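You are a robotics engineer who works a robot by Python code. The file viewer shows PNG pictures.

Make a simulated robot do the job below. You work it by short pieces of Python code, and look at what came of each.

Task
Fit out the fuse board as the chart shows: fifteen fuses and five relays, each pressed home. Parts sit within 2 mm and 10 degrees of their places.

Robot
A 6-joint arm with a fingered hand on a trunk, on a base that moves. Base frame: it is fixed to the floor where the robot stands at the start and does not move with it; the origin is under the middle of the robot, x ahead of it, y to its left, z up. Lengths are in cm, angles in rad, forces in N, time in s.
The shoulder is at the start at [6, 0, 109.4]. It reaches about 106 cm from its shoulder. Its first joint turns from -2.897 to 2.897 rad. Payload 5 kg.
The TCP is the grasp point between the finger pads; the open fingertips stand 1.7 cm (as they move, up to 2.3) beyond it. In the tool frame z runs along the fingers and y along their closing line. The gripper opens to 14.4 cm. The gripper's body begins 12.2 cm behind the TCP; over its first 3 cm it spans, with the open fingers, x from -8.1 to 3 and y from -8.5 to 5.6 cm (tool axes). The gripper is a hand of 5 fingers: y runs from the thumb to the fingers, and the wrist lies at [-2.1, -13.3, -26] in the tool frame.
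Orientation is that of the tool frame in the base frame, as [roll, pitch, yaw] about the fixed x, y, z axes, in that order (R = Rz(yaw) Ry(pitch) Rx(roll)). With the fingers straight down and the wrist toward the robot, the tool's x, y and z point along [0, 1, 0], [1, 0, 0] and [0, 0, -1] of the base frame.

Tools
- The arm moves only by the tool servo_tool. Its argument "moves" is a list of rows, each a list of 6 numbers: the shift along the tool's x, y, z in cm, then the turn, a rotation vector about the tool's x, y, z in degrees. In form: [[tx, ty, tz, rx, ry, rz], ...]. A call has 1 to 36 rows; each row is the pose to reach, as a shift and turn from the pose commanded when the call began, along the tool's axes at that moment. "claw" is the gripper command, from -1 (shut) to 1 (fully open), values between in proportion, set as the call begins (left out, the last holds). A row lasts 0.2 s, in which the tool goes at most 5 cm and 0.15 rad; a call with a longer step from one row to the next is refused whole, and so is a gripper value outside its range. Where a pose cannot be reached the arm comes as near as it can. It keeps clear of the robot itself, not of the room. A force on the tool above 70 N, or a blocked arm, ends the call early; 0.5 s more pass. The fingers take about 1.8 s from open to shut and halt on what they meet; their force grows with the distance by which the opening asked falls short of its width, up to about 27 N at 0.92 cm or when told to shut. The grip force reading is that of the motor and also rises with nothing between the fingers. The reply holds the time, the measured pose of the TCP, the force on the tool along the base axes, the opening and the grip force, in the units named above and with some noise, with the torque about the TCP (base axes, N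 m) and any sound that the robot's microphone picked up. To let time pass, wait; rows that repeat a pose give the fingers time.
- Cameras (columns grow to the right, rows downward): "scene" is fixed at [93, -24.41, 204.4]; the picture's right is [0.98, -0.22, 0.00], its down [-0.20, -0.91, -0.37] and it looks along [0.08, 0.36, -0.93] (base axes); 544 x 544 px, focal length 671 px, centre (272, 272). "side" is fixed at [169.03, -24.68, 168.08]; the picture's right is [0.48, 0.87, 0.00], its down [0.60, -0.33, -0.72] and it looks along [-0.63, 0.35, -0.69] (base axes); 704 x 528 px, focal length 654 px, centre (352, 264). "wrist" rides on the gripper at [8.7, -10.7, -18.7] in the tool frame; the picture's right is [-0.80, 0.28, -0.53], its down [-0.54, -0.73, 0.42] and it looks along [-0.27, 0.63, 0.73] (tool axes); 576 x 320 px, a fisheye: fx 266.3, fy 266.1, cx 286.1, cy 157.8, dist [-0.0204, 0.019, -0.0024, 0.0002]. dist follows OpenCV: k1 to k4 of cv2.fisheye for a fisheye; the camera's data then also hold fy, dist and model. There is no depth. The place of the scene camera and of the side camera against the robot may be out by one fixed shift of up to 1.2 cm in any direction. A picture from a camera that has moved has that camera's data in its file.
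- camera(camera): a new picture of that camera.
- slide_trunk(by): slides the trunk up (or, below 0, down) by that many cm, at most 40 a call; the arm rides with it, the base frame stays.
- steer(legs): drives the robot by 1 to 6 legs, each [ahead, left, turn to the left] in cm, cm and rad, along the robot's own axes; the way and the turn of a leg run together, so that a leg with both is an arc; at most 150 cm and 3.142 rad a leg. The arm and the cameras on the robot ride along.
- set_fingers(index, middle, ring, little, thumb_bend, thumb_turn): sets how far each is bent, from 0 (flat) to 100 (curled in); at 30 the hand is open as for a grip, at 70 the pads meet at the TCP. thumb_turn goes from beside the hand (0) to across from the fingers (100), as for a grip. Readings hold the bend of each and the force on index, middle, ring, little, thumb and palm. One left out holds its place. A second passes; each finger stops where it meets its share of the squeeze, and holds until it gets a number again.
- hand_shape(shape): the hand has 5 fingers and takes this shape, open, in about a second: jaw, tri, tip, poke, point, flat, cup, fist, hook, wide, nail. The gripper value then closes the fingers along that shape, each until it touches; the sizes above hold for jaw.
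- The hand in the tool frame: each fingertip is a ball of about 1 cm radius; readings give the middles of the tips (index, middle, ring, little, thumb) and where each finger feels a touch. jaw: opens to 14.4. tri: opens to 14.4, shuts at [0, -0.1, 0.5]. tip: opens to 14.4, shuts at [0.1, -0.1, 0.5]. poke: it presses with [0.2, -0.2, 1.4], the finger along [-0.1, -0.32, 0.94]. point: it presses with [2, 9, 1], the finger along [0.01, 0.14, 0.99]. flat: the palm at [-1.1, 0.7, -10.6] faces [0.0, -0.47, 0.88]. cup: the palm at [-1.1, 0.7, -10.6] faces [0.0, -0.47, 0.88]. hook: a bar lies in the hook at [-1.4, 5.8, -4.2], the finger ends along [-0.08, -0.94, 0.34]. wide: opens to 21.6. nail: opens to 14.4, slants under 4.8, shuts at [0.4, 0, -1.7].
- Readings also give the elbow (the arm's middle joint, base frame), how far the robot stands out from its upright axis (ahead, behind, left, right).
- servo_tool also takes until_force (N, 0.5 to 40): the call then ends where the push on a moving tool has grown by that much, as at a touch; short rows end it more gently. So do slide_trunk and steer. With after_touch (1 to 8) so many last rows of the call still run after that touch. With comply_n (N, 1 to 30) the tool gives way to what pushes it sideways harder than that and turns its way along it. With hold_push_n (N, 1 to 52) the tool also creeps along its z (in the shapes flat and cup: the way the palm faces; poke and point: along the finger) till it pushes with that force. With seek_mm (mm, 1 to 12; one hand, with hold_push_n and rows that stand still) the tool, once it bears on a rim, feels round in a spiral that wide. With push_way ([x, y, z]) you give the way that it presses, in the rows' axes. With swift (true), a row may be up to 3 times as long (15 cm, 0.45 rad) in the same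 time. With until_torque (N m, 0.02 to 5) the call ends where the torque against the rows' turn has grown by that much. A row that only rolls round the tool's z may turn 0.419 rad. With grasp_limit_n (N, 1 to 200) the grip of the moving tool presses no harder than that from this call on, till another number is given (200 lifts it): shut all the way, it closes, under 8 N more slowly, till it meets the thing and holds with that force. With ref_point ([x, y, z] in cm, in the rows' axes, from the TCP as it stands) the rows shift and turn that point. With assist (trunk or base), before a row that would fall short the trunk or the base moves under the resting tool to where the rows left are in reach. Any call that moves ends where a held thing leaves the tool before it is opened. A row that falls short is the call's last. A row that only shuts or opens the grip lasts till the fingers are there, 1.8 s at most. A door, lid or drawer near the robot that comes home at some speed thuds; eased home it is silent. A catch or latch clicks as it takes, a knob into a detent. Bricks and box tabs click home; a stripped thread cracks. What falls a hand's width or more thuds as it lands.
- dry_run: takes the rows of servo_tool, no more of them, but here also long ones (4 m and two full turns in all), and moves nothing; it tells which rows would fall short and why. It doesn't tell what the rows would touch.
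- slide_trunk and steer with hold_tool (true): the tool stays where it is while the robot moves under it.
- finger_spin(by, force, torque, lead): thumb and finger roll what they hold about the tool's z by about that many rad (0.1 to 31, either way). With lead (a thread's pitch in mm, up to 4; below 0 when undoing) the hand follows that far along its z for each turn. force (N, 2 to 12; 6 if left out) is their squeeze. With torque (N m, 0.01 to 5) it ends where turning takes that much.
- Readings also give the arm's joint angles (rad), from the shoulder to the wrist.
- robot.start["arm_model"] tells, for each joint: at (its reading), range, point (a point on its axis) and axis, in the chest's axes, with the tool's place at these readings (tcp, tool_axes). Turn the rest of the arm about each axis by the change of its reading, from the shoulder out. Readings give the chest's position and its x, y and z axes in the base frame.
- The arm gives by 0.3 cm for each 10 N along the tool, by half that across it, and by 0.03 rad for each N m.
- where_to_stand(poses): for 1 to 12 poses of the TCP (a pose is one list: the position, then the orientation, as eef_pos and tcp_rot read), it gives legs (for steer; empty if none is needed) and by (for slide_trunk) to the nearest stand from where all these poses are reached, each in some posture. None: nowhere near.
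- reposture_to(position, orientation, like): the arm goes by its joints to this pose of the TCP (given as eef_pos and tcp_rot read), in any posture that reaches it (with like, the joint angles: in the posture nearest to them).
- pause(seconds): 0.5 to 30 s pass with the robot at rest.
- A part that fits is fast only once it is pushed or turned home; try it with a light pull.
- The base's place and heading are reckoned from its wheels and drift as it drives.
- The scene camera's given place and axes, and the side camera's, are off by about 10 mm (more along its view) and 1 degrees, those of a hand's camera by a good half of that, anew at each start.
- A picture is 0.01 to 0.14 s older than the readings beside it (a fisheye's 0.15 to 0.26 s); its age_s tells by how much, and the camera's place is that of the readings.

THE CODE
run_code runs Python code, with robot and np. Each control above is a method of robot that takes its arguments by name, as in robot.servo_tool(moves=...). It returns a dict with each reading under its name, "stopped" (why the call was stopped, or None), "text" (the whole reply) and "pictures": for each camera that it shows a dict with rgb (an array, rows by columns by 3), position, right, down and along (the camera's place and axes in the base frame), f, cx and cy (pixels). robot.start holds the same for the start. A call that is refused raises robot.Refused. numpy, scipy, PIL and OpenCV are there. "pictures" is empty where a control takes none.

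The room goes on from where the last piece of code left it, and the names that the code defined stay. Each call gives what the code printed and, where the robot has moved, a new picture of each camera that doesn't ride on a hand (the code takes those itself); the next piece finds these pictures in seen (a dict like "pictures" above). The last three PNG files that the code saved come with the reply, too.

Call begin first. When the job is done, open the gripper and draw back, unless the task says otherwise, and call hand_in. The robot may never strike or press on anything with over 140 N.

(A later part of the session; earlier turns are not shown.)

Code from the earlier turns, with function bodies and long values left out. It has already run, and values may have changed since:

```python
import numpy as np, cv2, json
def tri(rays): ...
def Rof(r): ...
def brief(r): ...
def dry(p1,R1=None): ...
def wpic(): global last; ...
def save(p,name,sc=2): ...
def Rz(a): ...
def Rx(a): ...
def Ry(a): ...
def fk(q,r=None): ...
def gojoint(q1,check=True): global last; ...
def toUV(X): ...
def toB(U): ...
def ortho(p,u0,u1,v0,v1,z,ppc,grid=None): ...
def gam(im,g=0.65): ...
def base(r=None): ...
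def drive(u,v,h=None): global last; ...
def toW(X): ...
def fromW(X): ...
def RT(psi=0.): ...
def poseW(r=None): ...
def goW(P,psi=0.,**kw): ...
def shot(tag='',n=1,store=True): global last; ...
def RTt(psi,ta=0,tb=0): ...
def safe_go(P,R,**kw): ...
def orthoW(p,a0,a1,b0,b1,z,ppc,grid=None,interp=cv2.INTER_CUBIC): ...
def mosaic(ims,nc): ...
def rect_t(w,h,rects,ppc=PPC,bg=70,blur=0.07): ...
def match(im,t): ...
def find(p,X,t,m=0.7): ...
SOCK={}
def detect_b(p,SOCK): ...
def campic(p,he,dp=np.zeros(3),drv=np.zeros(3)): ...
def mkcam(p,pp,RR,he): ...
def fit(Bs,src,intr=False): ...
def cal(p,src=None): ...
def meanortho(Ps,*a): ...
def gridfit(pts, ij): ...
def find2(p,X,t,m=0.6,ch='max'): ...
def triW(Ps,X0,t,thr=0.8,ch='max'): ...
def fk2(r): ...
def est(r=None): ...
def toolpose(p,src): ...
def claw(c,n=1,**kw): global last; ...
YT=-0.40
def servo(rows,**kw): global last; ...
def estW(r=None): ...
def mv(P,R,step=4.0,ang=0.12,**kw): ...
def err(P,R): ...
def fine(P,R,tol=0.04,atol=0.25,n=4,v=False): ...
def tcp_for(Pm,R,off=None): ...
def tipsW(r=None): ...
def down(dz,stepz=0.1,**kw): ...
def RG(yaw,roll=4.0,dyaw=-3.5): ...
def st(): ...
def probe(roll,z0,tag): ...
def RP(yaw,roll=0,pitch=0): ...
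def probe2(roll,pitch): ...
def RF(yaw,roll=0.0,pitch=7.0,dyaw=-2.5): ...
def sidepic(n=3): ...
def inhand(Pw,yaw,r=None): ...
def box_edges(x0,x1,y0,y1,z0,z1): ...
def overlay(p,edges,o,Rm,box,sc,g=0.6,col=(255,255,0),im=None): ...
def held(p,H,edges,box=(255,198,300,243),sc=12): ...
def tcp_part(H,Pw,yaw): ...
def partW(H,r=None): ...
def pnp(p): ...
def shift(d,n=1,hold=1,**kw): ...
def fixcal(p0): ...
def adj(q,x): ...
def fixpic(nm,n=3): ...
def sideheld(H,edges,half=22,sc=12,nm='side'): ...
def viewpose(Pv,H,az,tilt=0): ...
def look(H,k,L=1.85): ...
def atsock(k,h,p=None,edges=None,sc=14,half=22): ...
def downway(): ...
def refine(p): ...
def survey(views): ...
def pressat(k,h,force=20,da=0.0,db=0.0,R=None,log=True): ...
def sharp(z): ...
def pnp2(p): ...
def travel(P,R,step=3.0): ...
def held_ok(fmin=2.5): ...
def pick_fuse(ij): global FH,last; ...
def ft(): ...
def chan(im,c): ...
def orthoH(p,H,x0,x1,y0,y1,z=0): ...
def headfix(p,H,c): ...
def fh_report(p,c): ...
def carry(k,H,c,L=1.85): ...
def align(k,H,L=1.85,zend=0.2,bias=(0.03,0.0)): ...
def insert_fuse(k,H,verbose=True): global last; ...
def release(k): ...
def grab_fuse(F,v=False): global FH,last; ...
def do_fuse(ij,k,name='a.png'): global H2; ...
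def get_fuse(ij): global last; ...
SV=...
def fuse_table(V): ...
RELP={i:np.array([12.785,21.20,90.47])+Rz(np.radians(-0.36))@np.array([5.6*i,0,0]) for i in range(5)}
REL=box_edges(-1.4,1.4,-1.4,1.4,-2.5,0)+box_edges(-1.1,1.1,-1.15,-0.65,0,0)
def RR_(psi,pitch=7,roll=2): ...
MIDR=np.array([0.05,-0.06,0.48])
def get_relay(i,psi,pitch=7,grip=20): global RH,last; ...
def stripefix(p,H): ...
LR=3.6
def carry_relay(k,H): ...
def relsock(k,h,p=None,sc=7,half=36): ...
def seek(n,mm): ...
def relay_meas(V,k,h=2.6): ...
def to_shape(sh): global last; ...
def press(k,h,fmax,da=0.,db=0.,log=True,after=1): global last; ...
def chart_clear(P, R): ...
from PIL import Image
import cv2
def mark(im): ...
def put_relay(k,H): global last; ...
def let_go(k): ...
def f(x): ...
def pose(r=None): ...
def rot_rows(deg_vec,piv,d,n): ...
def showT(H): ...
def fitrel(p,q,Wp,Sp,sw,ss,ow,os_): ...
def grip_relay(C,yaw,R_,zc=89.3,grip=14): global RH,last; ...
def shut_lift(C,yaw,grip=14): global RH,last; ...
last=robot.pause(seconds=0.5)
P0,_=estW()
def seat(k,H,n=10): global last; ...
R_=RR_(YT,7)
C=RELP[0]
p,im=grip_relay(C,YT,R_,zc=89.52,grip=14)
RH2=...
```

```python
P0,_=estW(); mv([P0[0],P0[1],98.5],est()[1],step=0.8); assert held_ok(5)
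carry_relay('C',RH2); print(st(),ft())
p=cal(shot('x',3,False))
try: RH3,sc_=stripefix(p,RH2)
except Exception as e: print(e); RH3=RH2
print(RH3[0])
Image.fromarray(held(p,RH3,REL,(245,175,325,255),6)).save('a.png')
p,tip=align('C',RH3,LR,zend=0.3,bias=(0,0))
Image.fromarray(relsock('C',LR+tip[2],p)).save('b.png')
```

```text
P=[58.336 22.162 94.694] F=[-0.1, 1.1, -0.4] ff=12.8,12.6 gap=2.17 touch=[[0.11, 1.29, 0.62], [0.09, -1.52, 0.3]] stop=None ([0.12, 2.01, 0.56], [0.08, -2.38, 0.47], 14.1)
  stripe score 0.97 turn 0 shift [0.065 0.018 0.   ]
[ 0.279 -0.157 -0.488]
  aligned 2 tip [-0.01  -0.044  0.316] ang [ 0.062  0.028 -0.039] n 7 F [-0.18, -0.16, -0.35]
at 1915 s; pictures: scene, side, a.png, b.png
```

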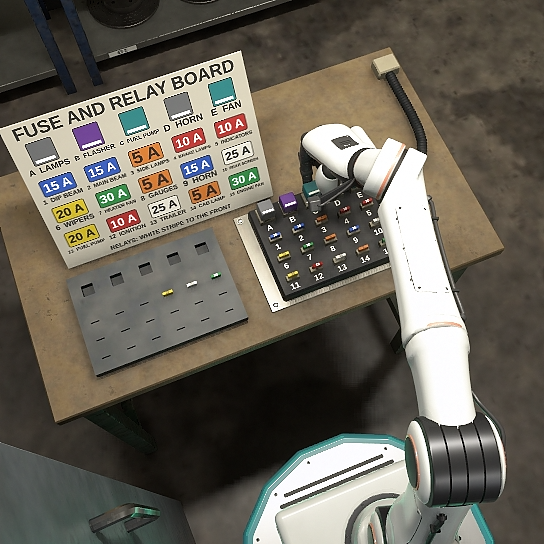

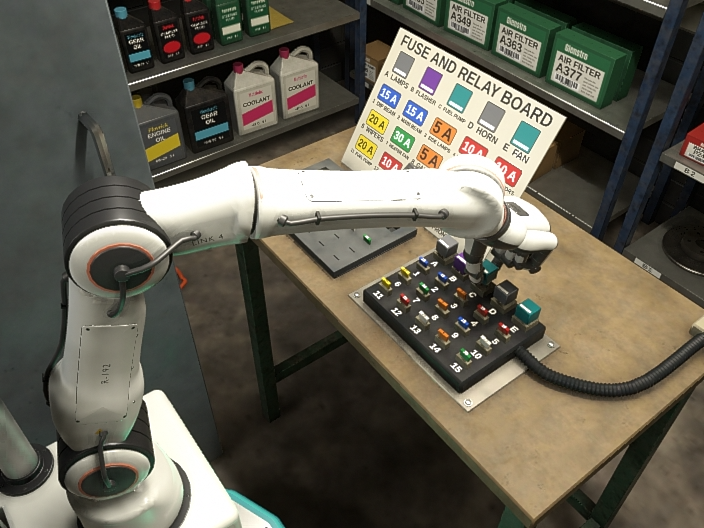

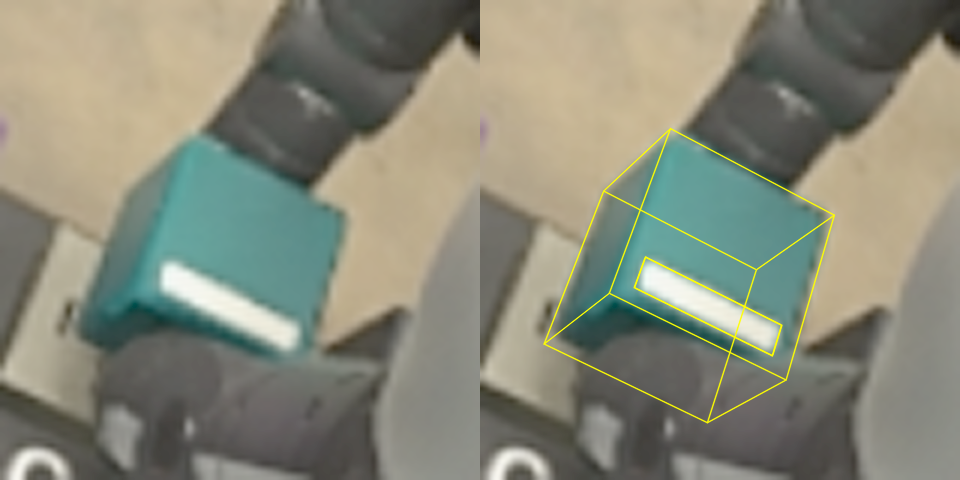

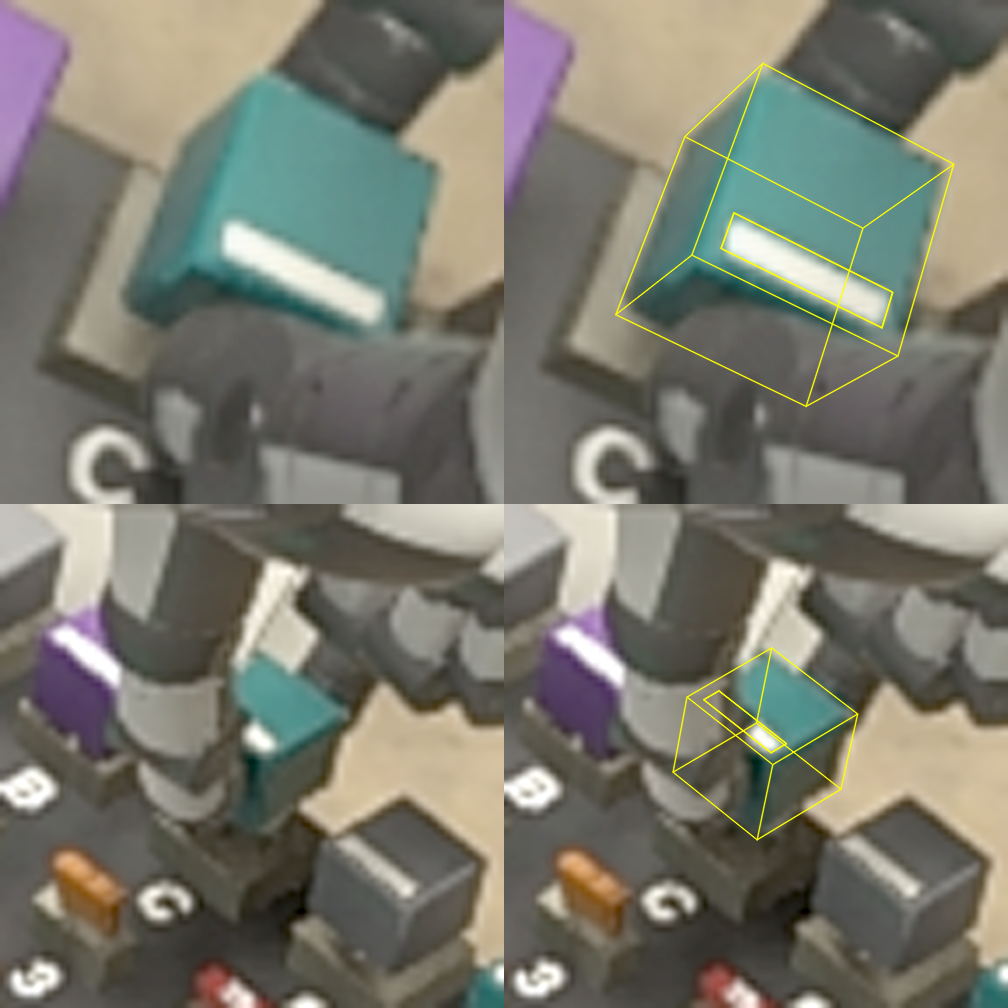

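```python
seat('C',RH3)
```

```text
aligned 0 tip [-0.008 -0.045  0.321] ang [ 0.063  0.029 -0.04 ] n 7 F [0.1, -0.32, 0.14]
P=[58.142 22.117 93.419] F=[0.37, -0.01, 0.4] ff=14.0,13.9 gap=2.33 touch=[[0.12, 1.27, 0.61], [0.17, -1.5, 0.36]] stop=None ([0.12, 2.01, 0.56], [0.05, -2.3, 0.3], 13.5)
[-0.039 -0.027 -0.376] [ 0.07  -0.059 -0.053] 6
  seek ['the tool went since the first touch: [0.05, -0.02, -0.24]'] None
False P=[58.175 22.071 92.925] F=[-2.04, 1.57, 0.64] ff=14.1,12.8 gap=2.22 touch=[[0.12, 1.24, 0.57], [0.08, -1.53, 0.37]] stop=None ([0.12, 2.01, 0.56], [0.03, -2.43, 0.43], 14.0)
[ 0.042 -0.035 -0.809] [ 0.06   0.003 -0.015] 6
at 1939 s; pictures: scene, side, a.png, b.png
```

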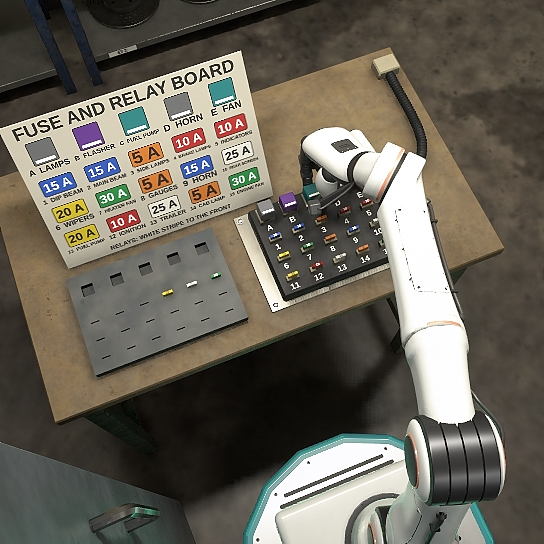

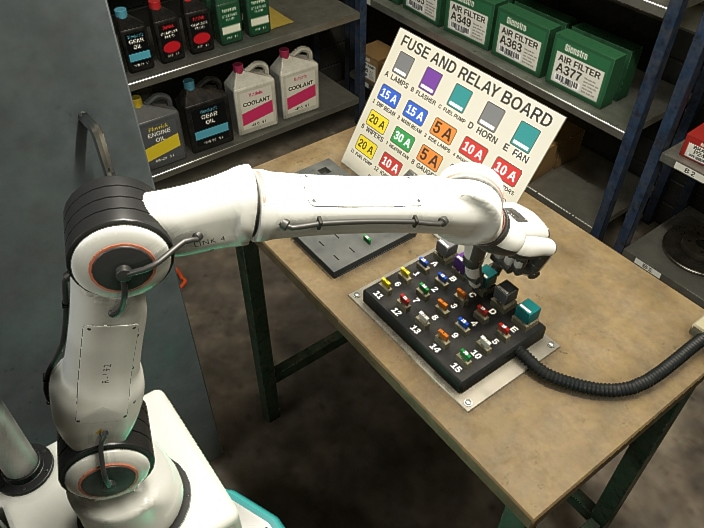

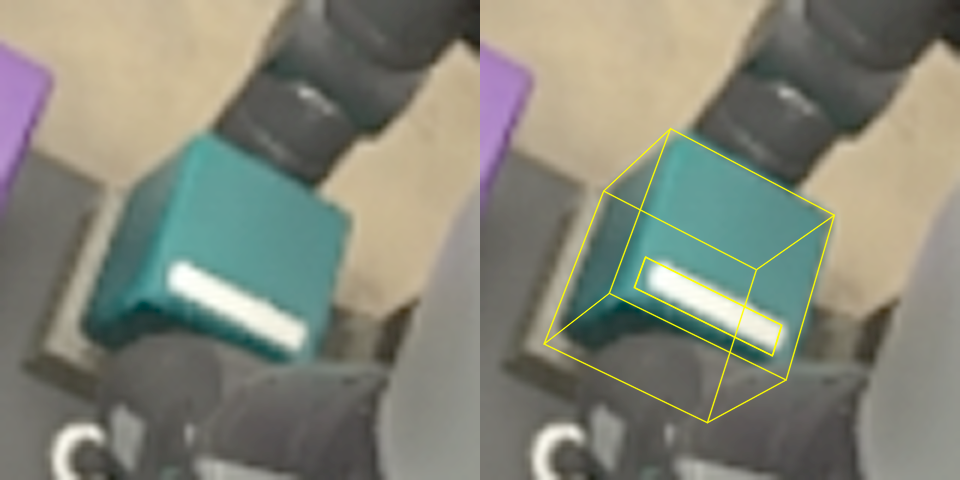

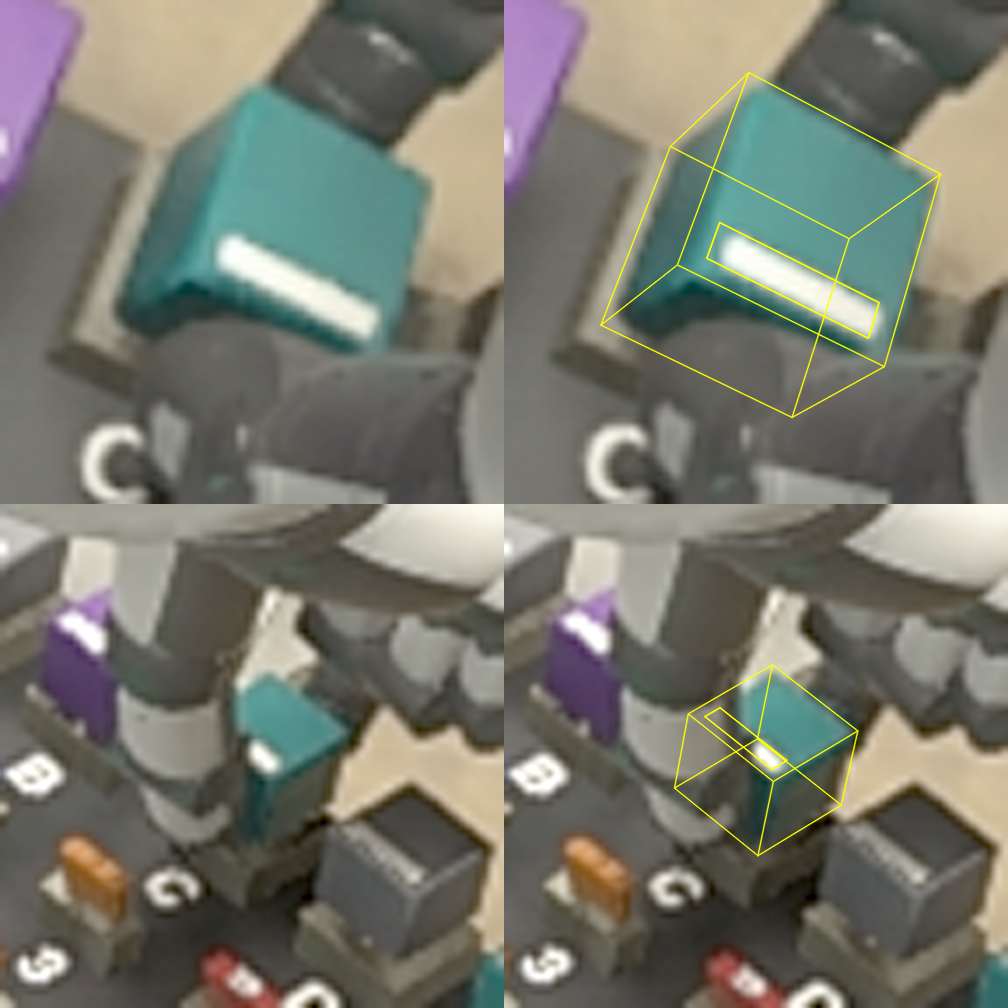

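```python
Image.fromarray(let_go('C')).save('b.png')
to_shape('poke')
s=press('C',2.85,36,db=0.1); print(s)
Image.fromarray(relsock('C',2.5)).save('a.png')
```

```text
P=[58.18  22.023 93.085] F=[-0.78, 0.31, -0.37] ff=0.0,0.0 gap=4.56 touch=None stop=None
  C centre [-0.002  0.539  4.04 ] F [-0.13, -0.07, 1.34] touch [-0.566  1.327  3.011]
  C centre [0.02  0.309 3.887] F [0.69, 1.71, 5.85] touch [-0.262  0.889  2.899]
  C centre [0.055 0.343 3.769] F [-0.59, 1.59, 9.06] touch [-0.284  1.003  2.94 ]
  C centre [0.08  0.488 3.797] F [-0.99, 1.74, 11.87] touch [-0.119  1.087  3.04 ]
  C centre [0.003 0.189 3.641] F [-1.21, 4.17, 14.1] touch [-0.227  0.907  2.809]
   SOUND ['heard: snap']
  C centre [0.077 0.456 3.422] F [-1.7, 4.15, 15.45] touch [-0.121  1.132  2.499]
  C centre [0.009 0.165 3.397] F [-2.23, 1.92, 16.96] touch [0.023 0.796 2.477]
  C centre [-0.011  0.334  3.4  ] F [-2.95, -1.69, 20.97] touch [0.158 1.004 2.435]
  C centre [0.004 0.278 3.392] F [-3.16, -2.88, 24.07] touch [0.166 0.979 2.47 ]
  C centre [0.    0.297 3.257] F [-3.89, -7.64, 27.75] touch [0.286 0.938 2.525]
True
at 1975 s; pictures: scene, side, b.png, a.png
```

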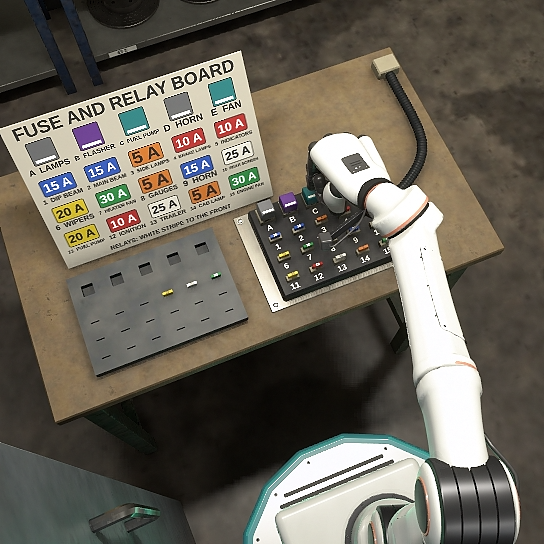

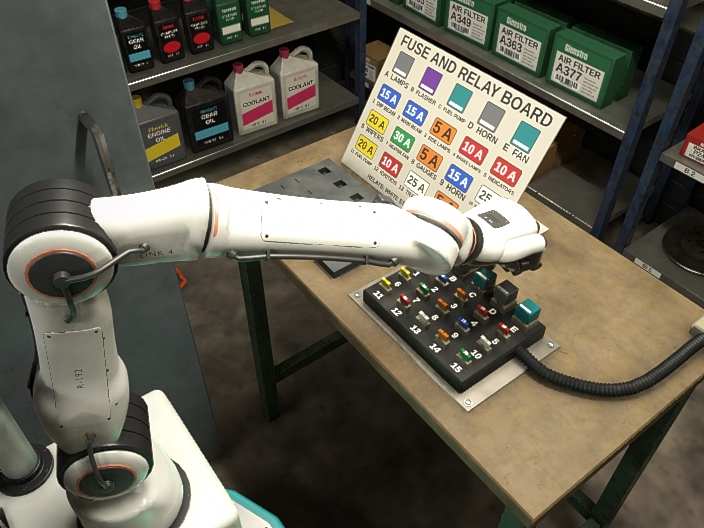

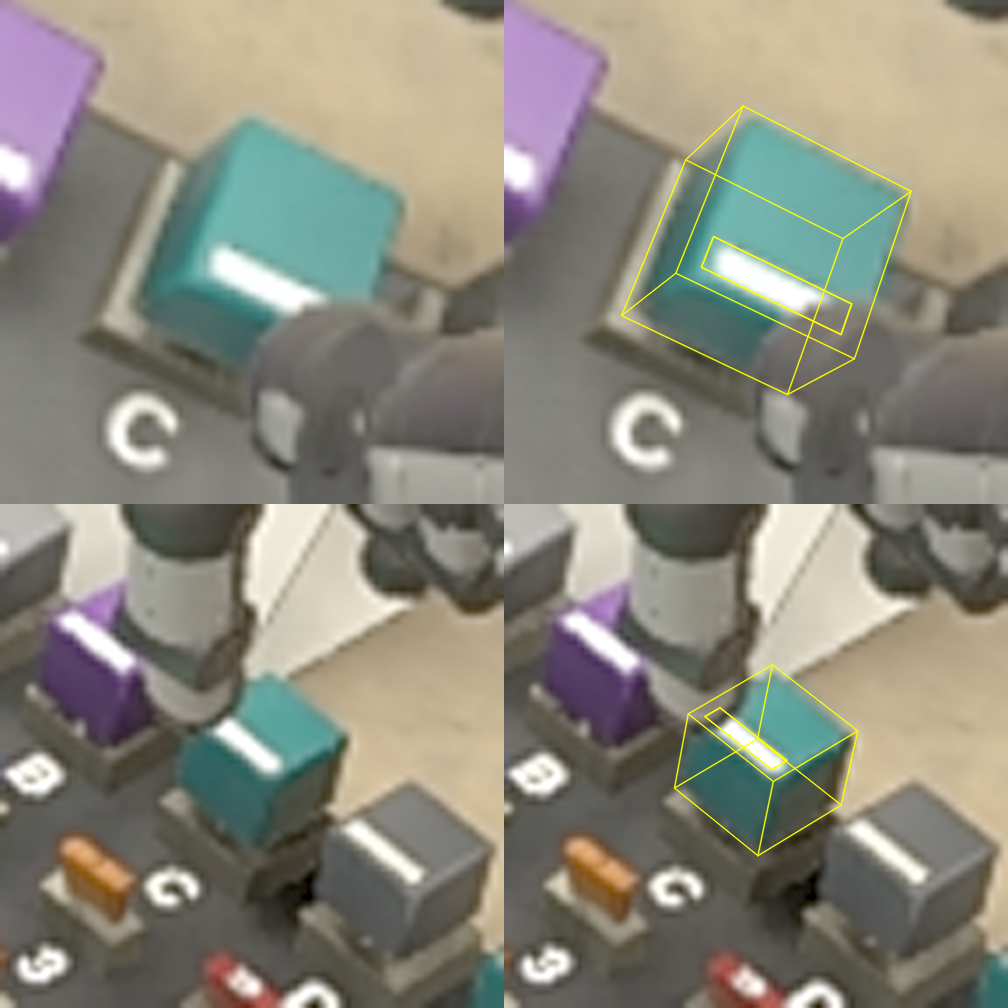

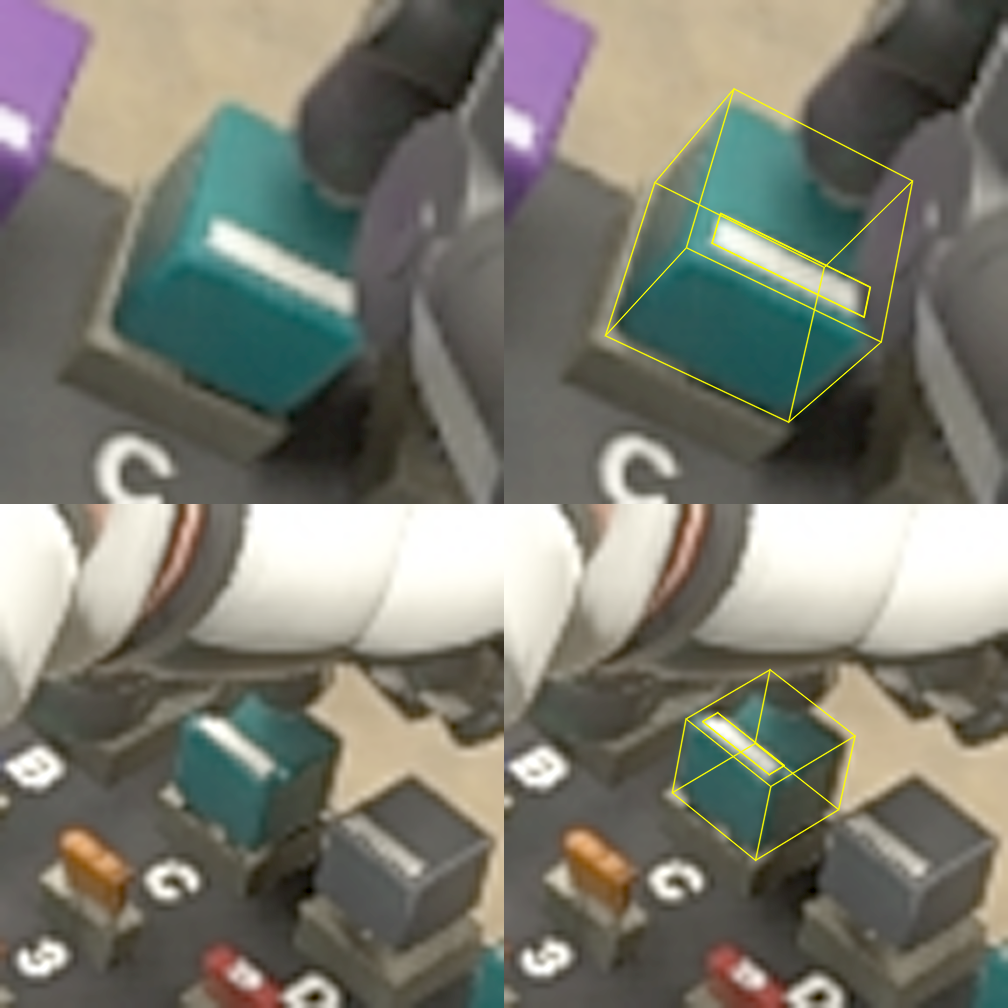

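```python
down(-1.2,0.4)
s=press('D',2.85,34,db=0.2); print(s); imD=relsock('D',2.5)
down(-1.5,0.4)
s=press('A',2.85,34,db=0.2); print(s); imA=relsock('A',2.5)
Image.fromarray(np.vstack([imD[:504],imA[:504]])).save('a.png')
```

```text
D centre [-0.189  0.335  4.052] F [0.09, -0.09, 0.51] touch None
  D centre [-0.117  0.331  3.866] F [0.56, 0.29, 4.78] touch [0.288 0.924 2.939]
  D centre [-0.088  0.576  3.955] F [0.98, 1.39, 7.59] touch [0.433 1.057 3.034]
  D centre [-0.026  0.572  3.752] F [0.43, 1.73, 10.88] touch [0.141 1.169 2.961]
  D centre [0.02  0.506 3.849] F [-0.17, 3.63, 11.41] touch [0.223 1.132 2.937]
  D centre [0.014 0.56  3.562] F [-0.62, 3.57, 15.66] touch [0.003 1.115 2.716]
   SOUND ['heard: snap']
  D centre [-0.068  0.274  3.489] F [-0.93, 4.22, 15.54] touch [0.039 1.111 2.519]
  D centre [-0.029  0.33   3.343] F [-2.15, 1.31, 18.4] touch [0.224 1.079 2.486]
  D centre [-0.011  0.244  3.234] F [-0.6, -0.93, 21.16] touch [0.21  0.908 2.513]
  D centre [-0.061  0.395  3.141] F [-0.92, -4.56, 26.1] touch [0.173 0.98  2.319]
True
  A centre [-0.093 -0.044  3.977] F [-0.46, -0.26, -0.06] touch None
  A centre [0.004 0.395 3.882] F [-0.85, 0.14, 4.75] touch [-0.437  0.97   2.834]
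  A centre [-0.026  0.324  3.872] F [-1.4, 2.11, 7.19] touch [-0.551  0.957  2.926]
  A centre [-0.174 -0.896  3.894] F [-0.34, 3.24, 8.66] touch [-0.577 -0.327  2.914]
  A centre [-0.209 -0.777  3.801] F [-0.17, -0.97, 12.61] touch [-0.146 -0.185  2.662]
   SOUND ['heard: snap']
  A centre [-0.157 -0.674  3.633] F [-0.35, -1.26, 13.83] touch [-0.139 -0.19   2.644]
  A centre [-0.219 -0.659  3.541] F [-0.63, 0.01, 16.8] touch [-0.086 -0.253  2.474]
  A centre [-0.248 -0.607  3.458] F [-1.46, -0.36, 21.5] touch [-0.04  -0.119  2.366]
  A centre [-0.2   -0.595  3.657] F [-1.86, 1.54, 24.98] touch [-0.024 -0.085  2.544]
True
at 2025 s; pictures: scene, side, a.png
```

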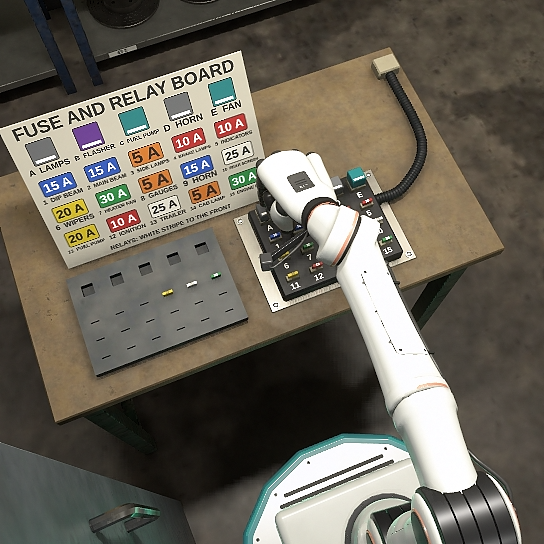

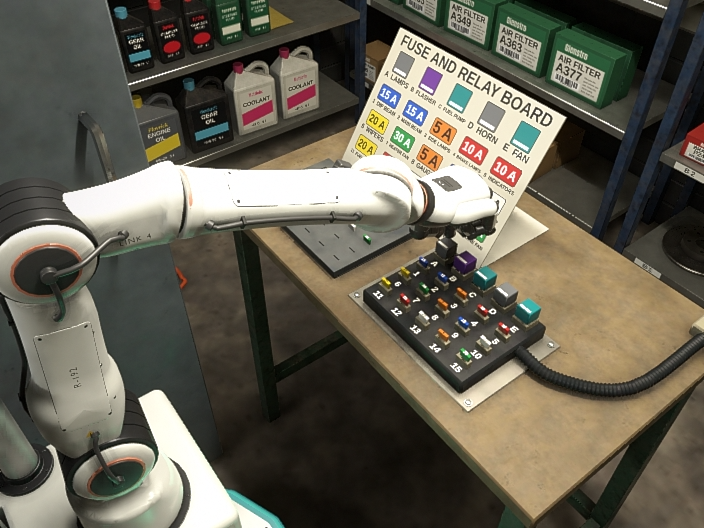

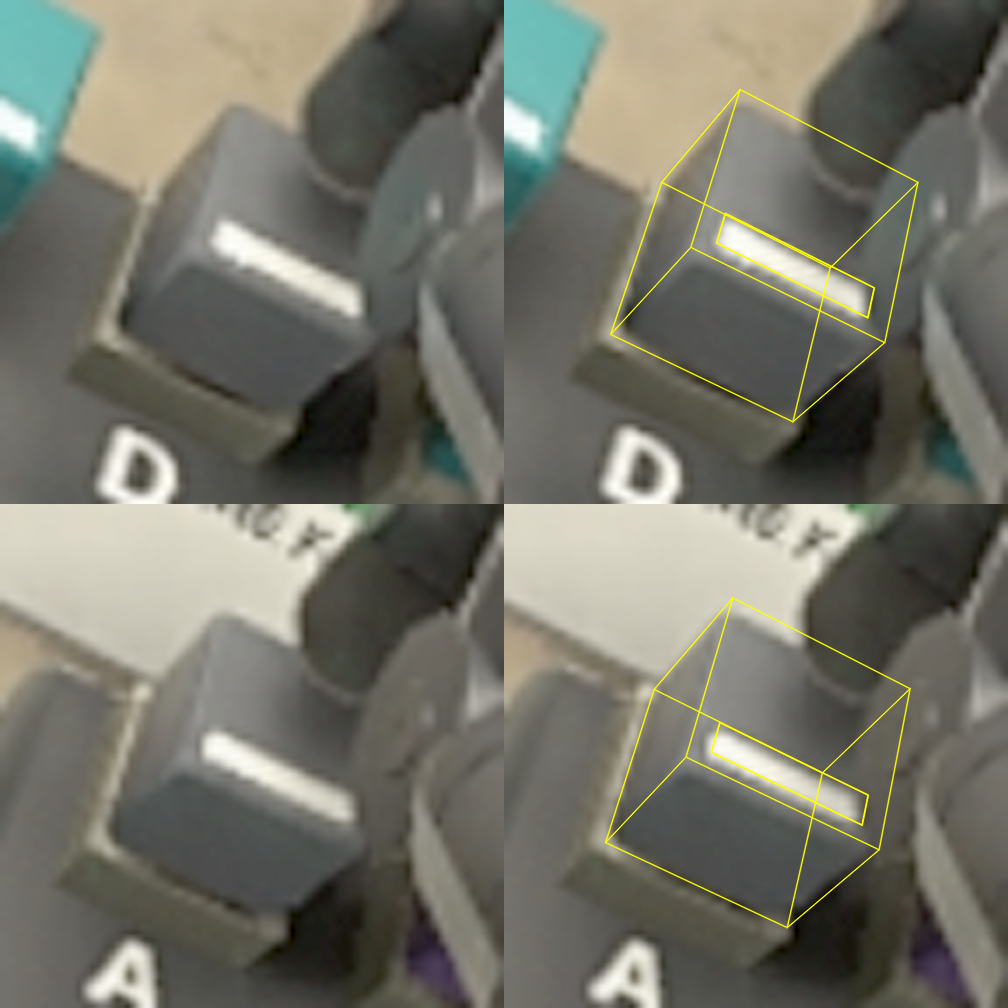

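```python
print(SV)
down(-2,0.5)
V=survey(SV)
for k in 'ABCDE': print(k,relay_meas(V,k,2.5))
```

```text
[([56, 18, 98], (0, 0, 0)), ([62, 20, 98], (0, 12, 0)), ([68, 18, 98], (0, 0, 0)), ([74, 18, 98], (0, 0, 0)), ([78, 17, 99], (0, 0, 0)), ([72, 12, 98], (0, 0, 0)), ([70, 12, 99], (-40, 0, 0)), ([62, 10, 99], (-40, 0, 0)), ([66, 20, 100], (25, 0, 0)), ([58, 20, 100], (25, 0, 0))]
A (array([-0.034,  0.05 ,  2.335]), 10, np.float64(0.013))
B (array([-0.024,  0.047,  2.37 ]), 10, np.float64(0.012))
C (array([0.002, 0.049, 2.391]), 9, np.float64(0.009))
D (array([0.002, 0.068, 2.341]), 9, np.float64(0.019))
E (array([0.053, 0.181, 2.52 ]), 7, np.float64(0.016))
at 2044 s; pictures: scene, side
```

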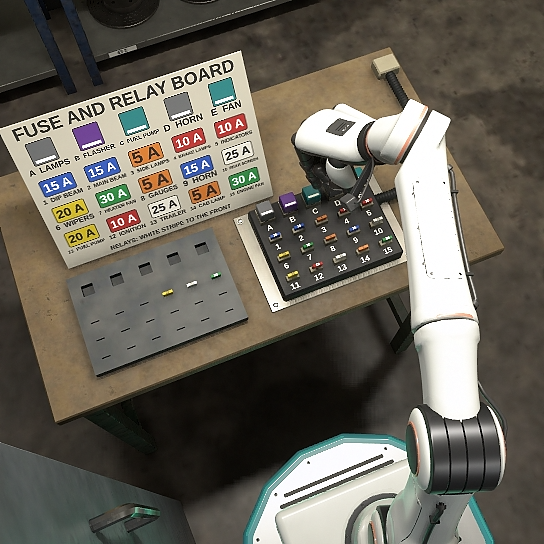

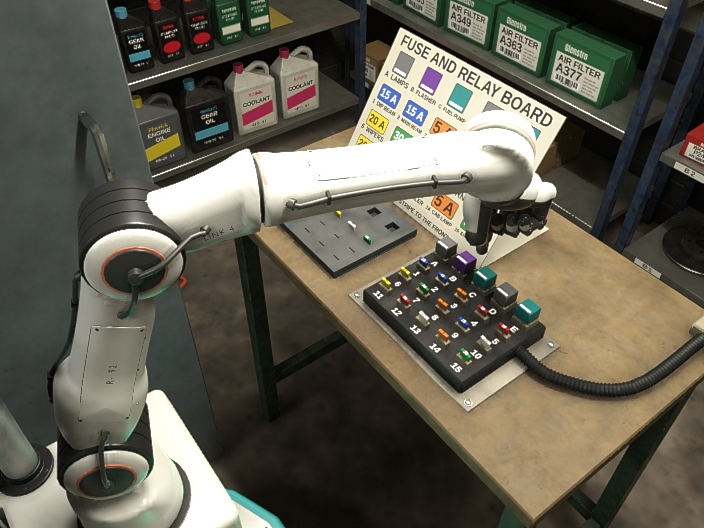

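```python
s=press('E',2.55,27,db=-0.35); print(s); down(-1.5,0.5)
COL={1:'blue',2:'blue',3:'orange',4:'red',5:'red',6:'yellow',7:'green',8:'orange',9:'blue',10:'white',11:'yellow',12:'red',13:'white',14:'orange',15:'green'}
from scipy.ndimage import gaussian_filter
def sweep(V,k,zs=np.arange(0.8,1.85,0.03),off=(0,0)):
    S=SOCK[k]+[off[0],off[1],0]; sc=[]
    for z in zs:
        ims=[]
        for p in V:
            im=orthoW(p,S[0]-0.62,S[0]+0.62,S[1]-0.22,S[1]+0.22,S[2]+z,30)
            if (im.max(2)==0).any(): continue
            g=im.astype(float).mean(2); g=g-g.mean(1,keepdims=True); ims.append((g/ (np.linalg.norm(g)+1e-6)).ravel())
        M=np.array(ims); Cc=M@M.T; iu=np.triu_indices(len(M),1); sc.append(np.mean(np.maximum(Cc[iu],0)**2))
    sc=np.array(sc); i=int(sc.argmax()); return zs[i],sc[i]
def fuse_sheet(V):
    tiles=[]
    for k in range(1,16):
        z,s_=sweep(V,k); S=SOCK[k]
        im=gam(meanortho(V,S[0]-1.5,S[0]+1.5,S[1]-0.9,S[1]+0.9,S[2]+z,80),0.7).copy()
        h_,w_=im.shape[:2]
        cv2.rectangle(im,(int(w_/2-0.95*80),int(h_/2-0.27*80)),(int(w_/2+0.95*80),int(h_/2+0.27*80)),(255,0,255),1); cv2.line(im,(w_//2,0),(w_//2,30),(255,0,255),1)
        cv2.putText(im,f'{k} z{z:.2f} s{s_:.2f}',(3,h_-6),0,0.5,(255,255,255),1); tiles.append(im); print(k,COL[k],round(z,2),round(s_,2),end=' | ')
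    return np.vstack([np.hstack(tiles[i*5:i*5+5]) for i in range(3)])
Image.fromarray(fuse_sheet(V)).save('a.png')
```

```text
E centre [-0.023 -0.253  3.643] F [0.47, 0.48, 0.68] touch [-0.097 -0.299  2.659]
  E centre [-0.028 -0.247  3.595] F [-0.2, -0.34, 3.59] touch [0.045 0.205 2.632]
  E centre [-0.026 -0.203  3.449] F [-0.4, -1.81, 7.81] touch [0.103 0.454 2.501]
  E centre [ 0.017 -0.131  3.509] F [0.25, -0.24, 11.76] touch [0.143 0.479 2.602]
  E centre [ 0.004 -0.659  3.546] F [0.87, 6.6, 14.95] touch [-0.028 -0.082  2.657]
  E centre [-0.001 -0.545  3.633] F [0.99, 7.57, 19.39] touch [0.037 0.017 2.638]
  E centre [ 0.004 -0.672  3.459] F [0.23, 7.66, 23.9] touch [ 0.012 -0.036  2.597]
  E centre [ 0.05  -0.633  3.527] F [0.94, 7.81, 26.94] touch [ 0.069 -0.081  2.542]
  E centre [ 0.047 -0.609  3.499] F [0.54, 7.72, 31.46] touch [ 0.142 -0.03   2.473]
False
1 blue 1.1 0.87 | 2 blue 1.13 0.86 | 3 orange 1.25 0.62 | 4 red 1.25 0.72 | 5 red 1.19 0.72 | 6 yellow 1.16 0.72 | 7 green 1.19 0.69 | 8 orange 1.25 0.75 | 9 blue 1.16 0.75 | 10 white 1.25 0.53 | 11 yellow 1.16 0.75 | 12 red 1.19 0.63 | 13 white 1.19 0.55 | 14 orange 1.16 0.76 | 15 green 1.25 0.63 |
at 2067 s; pictures: scene, side, a.png
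```

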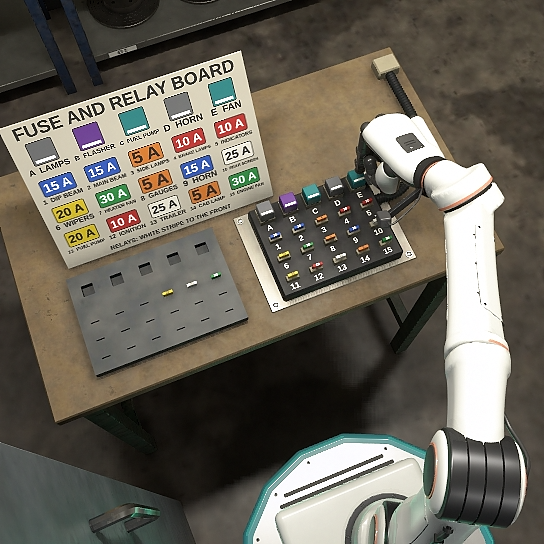

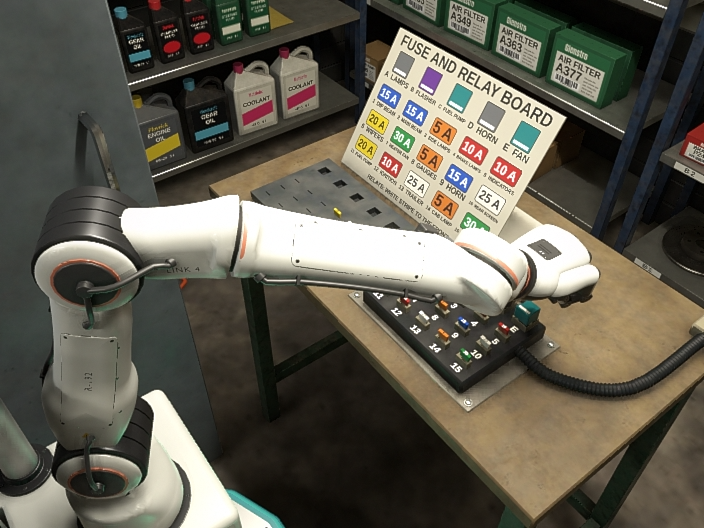

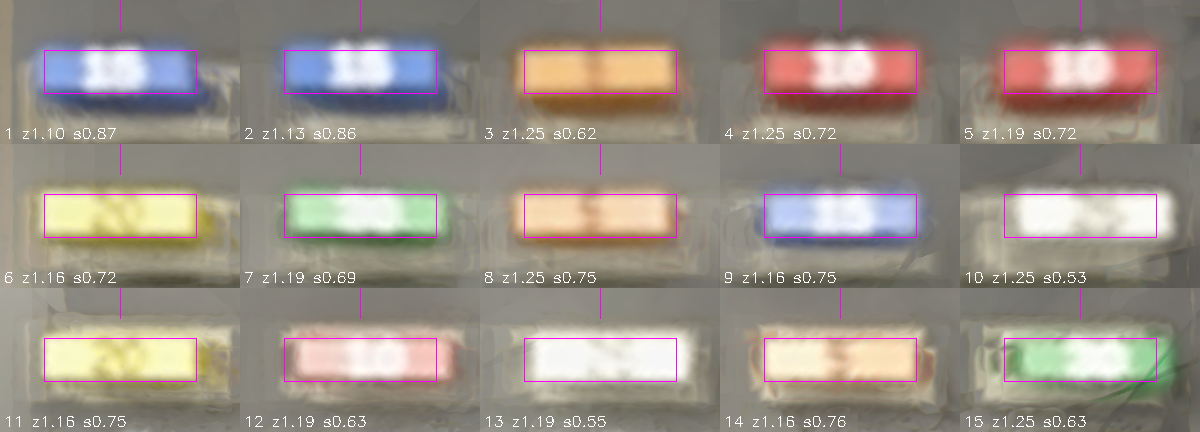

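```python
mv([66,12,98],RT(0),step=2.5)
print(SOCK[15],SOCK[10],SOCK[5])
pressat(15,1.25,force=14,da=-0.4,db=0.0)
down(-2,0.5)
SV2=[([68,18,98],(0,0,0)),([74,18,98],(0,0,0)),([78,17,99],(0,0,0)),([72,12,98],(0,0,0)),([80,12,97],(0,0,0)),([70,12,99],(-40,0,0)),([74,20,97],(0,0,0)),([66,20,100],(25,0,0))]
V2=survey(SV2)
print('E',relay_meas(V2,'E',2.4))
Image.fromarray(fuse_sheet(V2)).save('a.png')
```

```text
[67.258  8.339 90.63 ] [67.281 12.545 90.63 ] [67.305 16.751 90.63 ]
  centre [-0.352  0.062  2.374] F [-0.14, -0.14, 0.99] ff 1.1 touch [-0.384  0.148  1.314]
  centre [-0.527 -0.174  2.264] F [-0.42, 0.86, 2.97] ff 4.0 touch [-0.17  -0.037  1.242]
  centre [-0.59  -0.367  2.332] F [1.7, 6.36, 2.78] ff 8.2 touch [-0.908 -0.232  1.222]
  centre [-0.446 -0.288  2.394] F [-1.89, 5.77, 6.95] ff 10.8 touch [ 0.014 -0.254  1.424]
  centre [-0.54  -0.366  2.368] F [-1.28, 7.27, 8.16] ff 13.5 touch [ 0.091 -0.411  1.308]
  centre [-0.55  -0.537  2.322] F [-1.24, 6.08, 13.0] ff 17.9 touch [-0.199 -0.3    1.254]
  centre [-0.576 -0.441  2.23 ] F [-1.36, 6.09, 16.73] ff 20.7 touch [-0.155 -0.454  1.21 ]
E (array([0.051, 0.006, 2.39 ]), 8, np.float64(0.012))
1 blue 1.13 0.91 | 2 blue 1.16 0.92 | 3 orange 1.25 0.71 | 4 red 1.28 0.9 | 5 red 1.25 0.92 | 6 yellow 1.13 0.76 | 7 green 1.28 0.75 | 8 orange 1.25 0.82 | 9 blue 1.16 0.65 | 10 white 1.25 0.62 | 11 yellow 1.13 0.75 | 12 red 1.19 0.82 | 13 white 1.16 0.55 | 14 orange 1.16 0.8 | 15 green 1.22 0.82 |
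at 2104 s; pictures: scene, side, a.png
```

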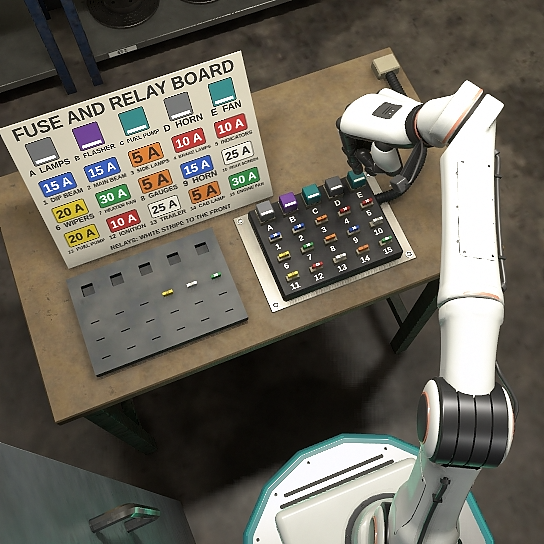

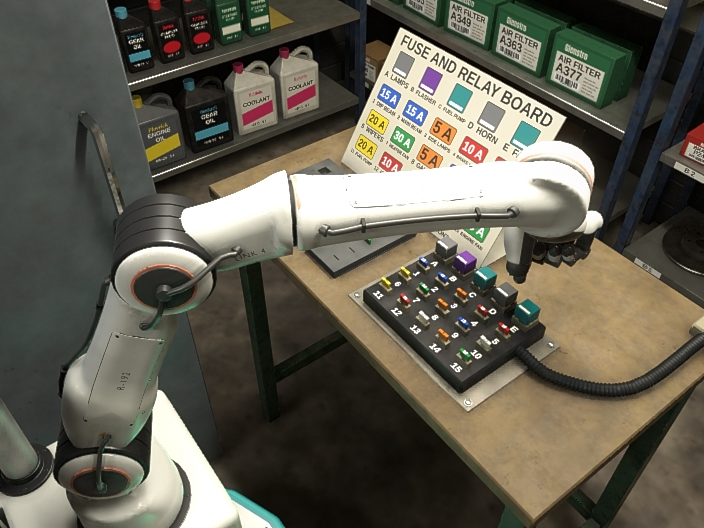

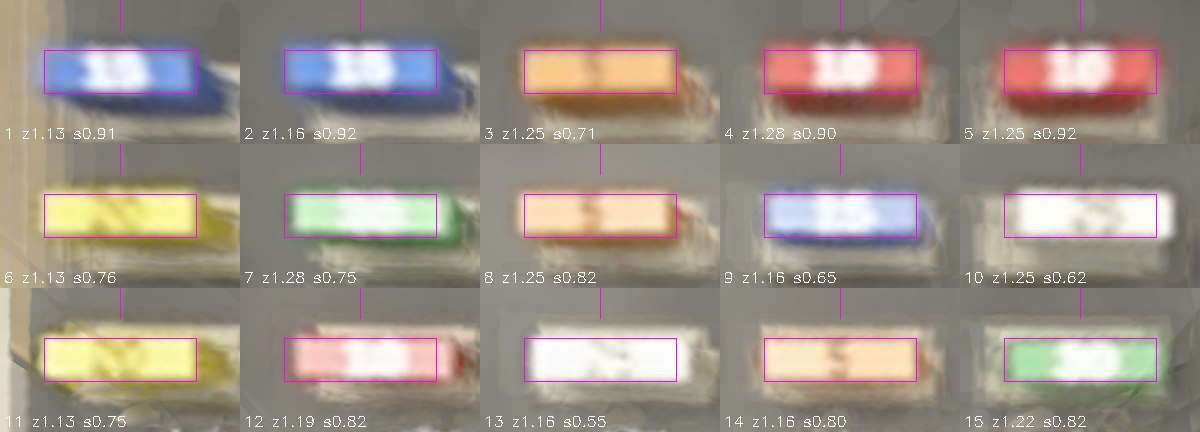

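```python
for k,da in ((10,-0.4),(13,-0.2),(12,-0.4),(7,-0.35)):
    P0,_=estW(); mv([SOCK[k][0],SOCK[k][1],97],RT(0),step=2.5); print(k)
    pressat(k,1.25,force=12,da=da,db=0.1); down(-1,0.5)
V=survey(SV)
Image.fromarray(fuse_sheet(V)).save('a.png')
```

```text
10
  centre [-0.449  0.003  2.373] F [-0.11, -0.29, 0.4] ff 0.1 touch None
  centre [-0.351  0.214  2.311] F [0.24, -0.26, 2.9] ff 3.4 touch [-0.405  0.168  1.352]
  centre [-0.454  0.17   2.036] F [-1.53, -0.4, 6.05] ff 5.7 touch [-0.569  0.134  1.197]
  centre [-0.469  0.214  2.129] F [-1.29, -0.04, 8.88] ff 8.8 touch [-0.463  0.261  1.349]
  centre [-0.392  0.202  2.038] F [-0.29, -0.21, 10.91] ff 10.5 touch [-0.446  0.131  1.249]
  centre [-0.379  0.309  1.989] F [-1.22, -0.58, 14.16] ff 14.3 touch [-0.333  0.257  1.259]
13
  centre [-0.127  0.373  2.18 ] F [-0.31, -0.53, 2.46] ff 2.2 touch [-0.237  0.154  1.389]
  centre [-0.186  0.287  2.159] F [0.22, -0.66, 3.28] ff 3.5 touch [-0.247  0.098  1.279]
  centre [-0.298 -0.001  2.159] F [-1.34, -0.23, 6.61] ff 6.0 touch [-0.209  0.031  1.339]
  centre [-0.159  0.315  2.03 ] F [-2.05, -0.63, 9.18] ff 9.3 touch [-0.18   0.158  1.34 ]
  centre [-0.127  0.341  2.   ] F [-1.32, 0.67, 12.53] ff 11.8 touch [-0.197  0.266  1.24 ]
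12
  centre [-0.445  0.115  2.251] F [0.69, 0.29, 1.57] ff 1.7 touch [-0.587  0.208  1.372]
  centre [-0.504  0.11   2.071] F [-0.55, -0.22, 3.46] ff 3.4 touch [-0.396  0.171  1.281]
  centre [-0.489  0.155  2.168] F [-0.89, 0.18, 5.83] ff 5.4 touch [-0.512  0.168  1.368]
  centre [-0.518  0.295  2.106] F [-1.9, -0.34, 7.58] ff 7.4 touch [-0.524  0.089  1.245]
  centre [-0.558  0.285  2.013] F [-1.65, -0.76, 9.8] ff 9.9 touch [-0.512  0.22   1.222]
  centre [-0.562  0.516  1.985] F [-1.78, -0.94, 11.76] ff 12.5 touch [-0.477  0.461  1.254]
  centre [-0.503  0.469  1.808] F [-1.36, -2.18, 16.18] ff 15.4 touch [-0.507  0.315  1.066]
7
  centre [-0.347  0.37   2.221] F [-0.12, -0.48, 1.79] ff 1.5 touch [-0.348  0.309  1.311]
  centre [-0.363  0.161  2.179] F [-0.72, -0.42, 2.87] ff 3.9 touch [-0.464  0.032  1.339]
  centre [-0.387  0.206  2.065] F [-0.21, -0.05, 4.56] ff 4.8 touch [-0.366  0.237  1.215]
  centre [-0.367  0.     2.201] F [-0.52, 0.89, 6.16] ff 5.7 touch [-0.426  0.114  1.391]
  centre [-0.361  0.369  1.931] F [-1.58, -0.71, 10.99] ff 10.8 touch [-0.371  0.272  1.29 ]
  centre [-0.354  0.299  1.872] F [-1.11, -0.92, 13.35] ff 13.4 touch [-0.294  0.283  1.242]
1 blue 1.1 0.88 | 2 blue 1.16 0.88 | 3 orange 1.22 0.63 | 4 red 1.25 0.71 | 5 red 1.19 0.75 | 6 yellow 1.13 0.72 | 7 green 1.1 0.66 | 8 orange 1.25 0.75 | 9 blue 1.16 0.73 | 10 white 1.16 0.52 | 11 yellow 1.16 0.73 | 12 red 1.1 0.81 | 13 white 1.16 0.49 | 14 orange 1.16 0.83 | 15 green 1.37 0.64 |
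at 2193 s; pictures: scene, side, a.png
```

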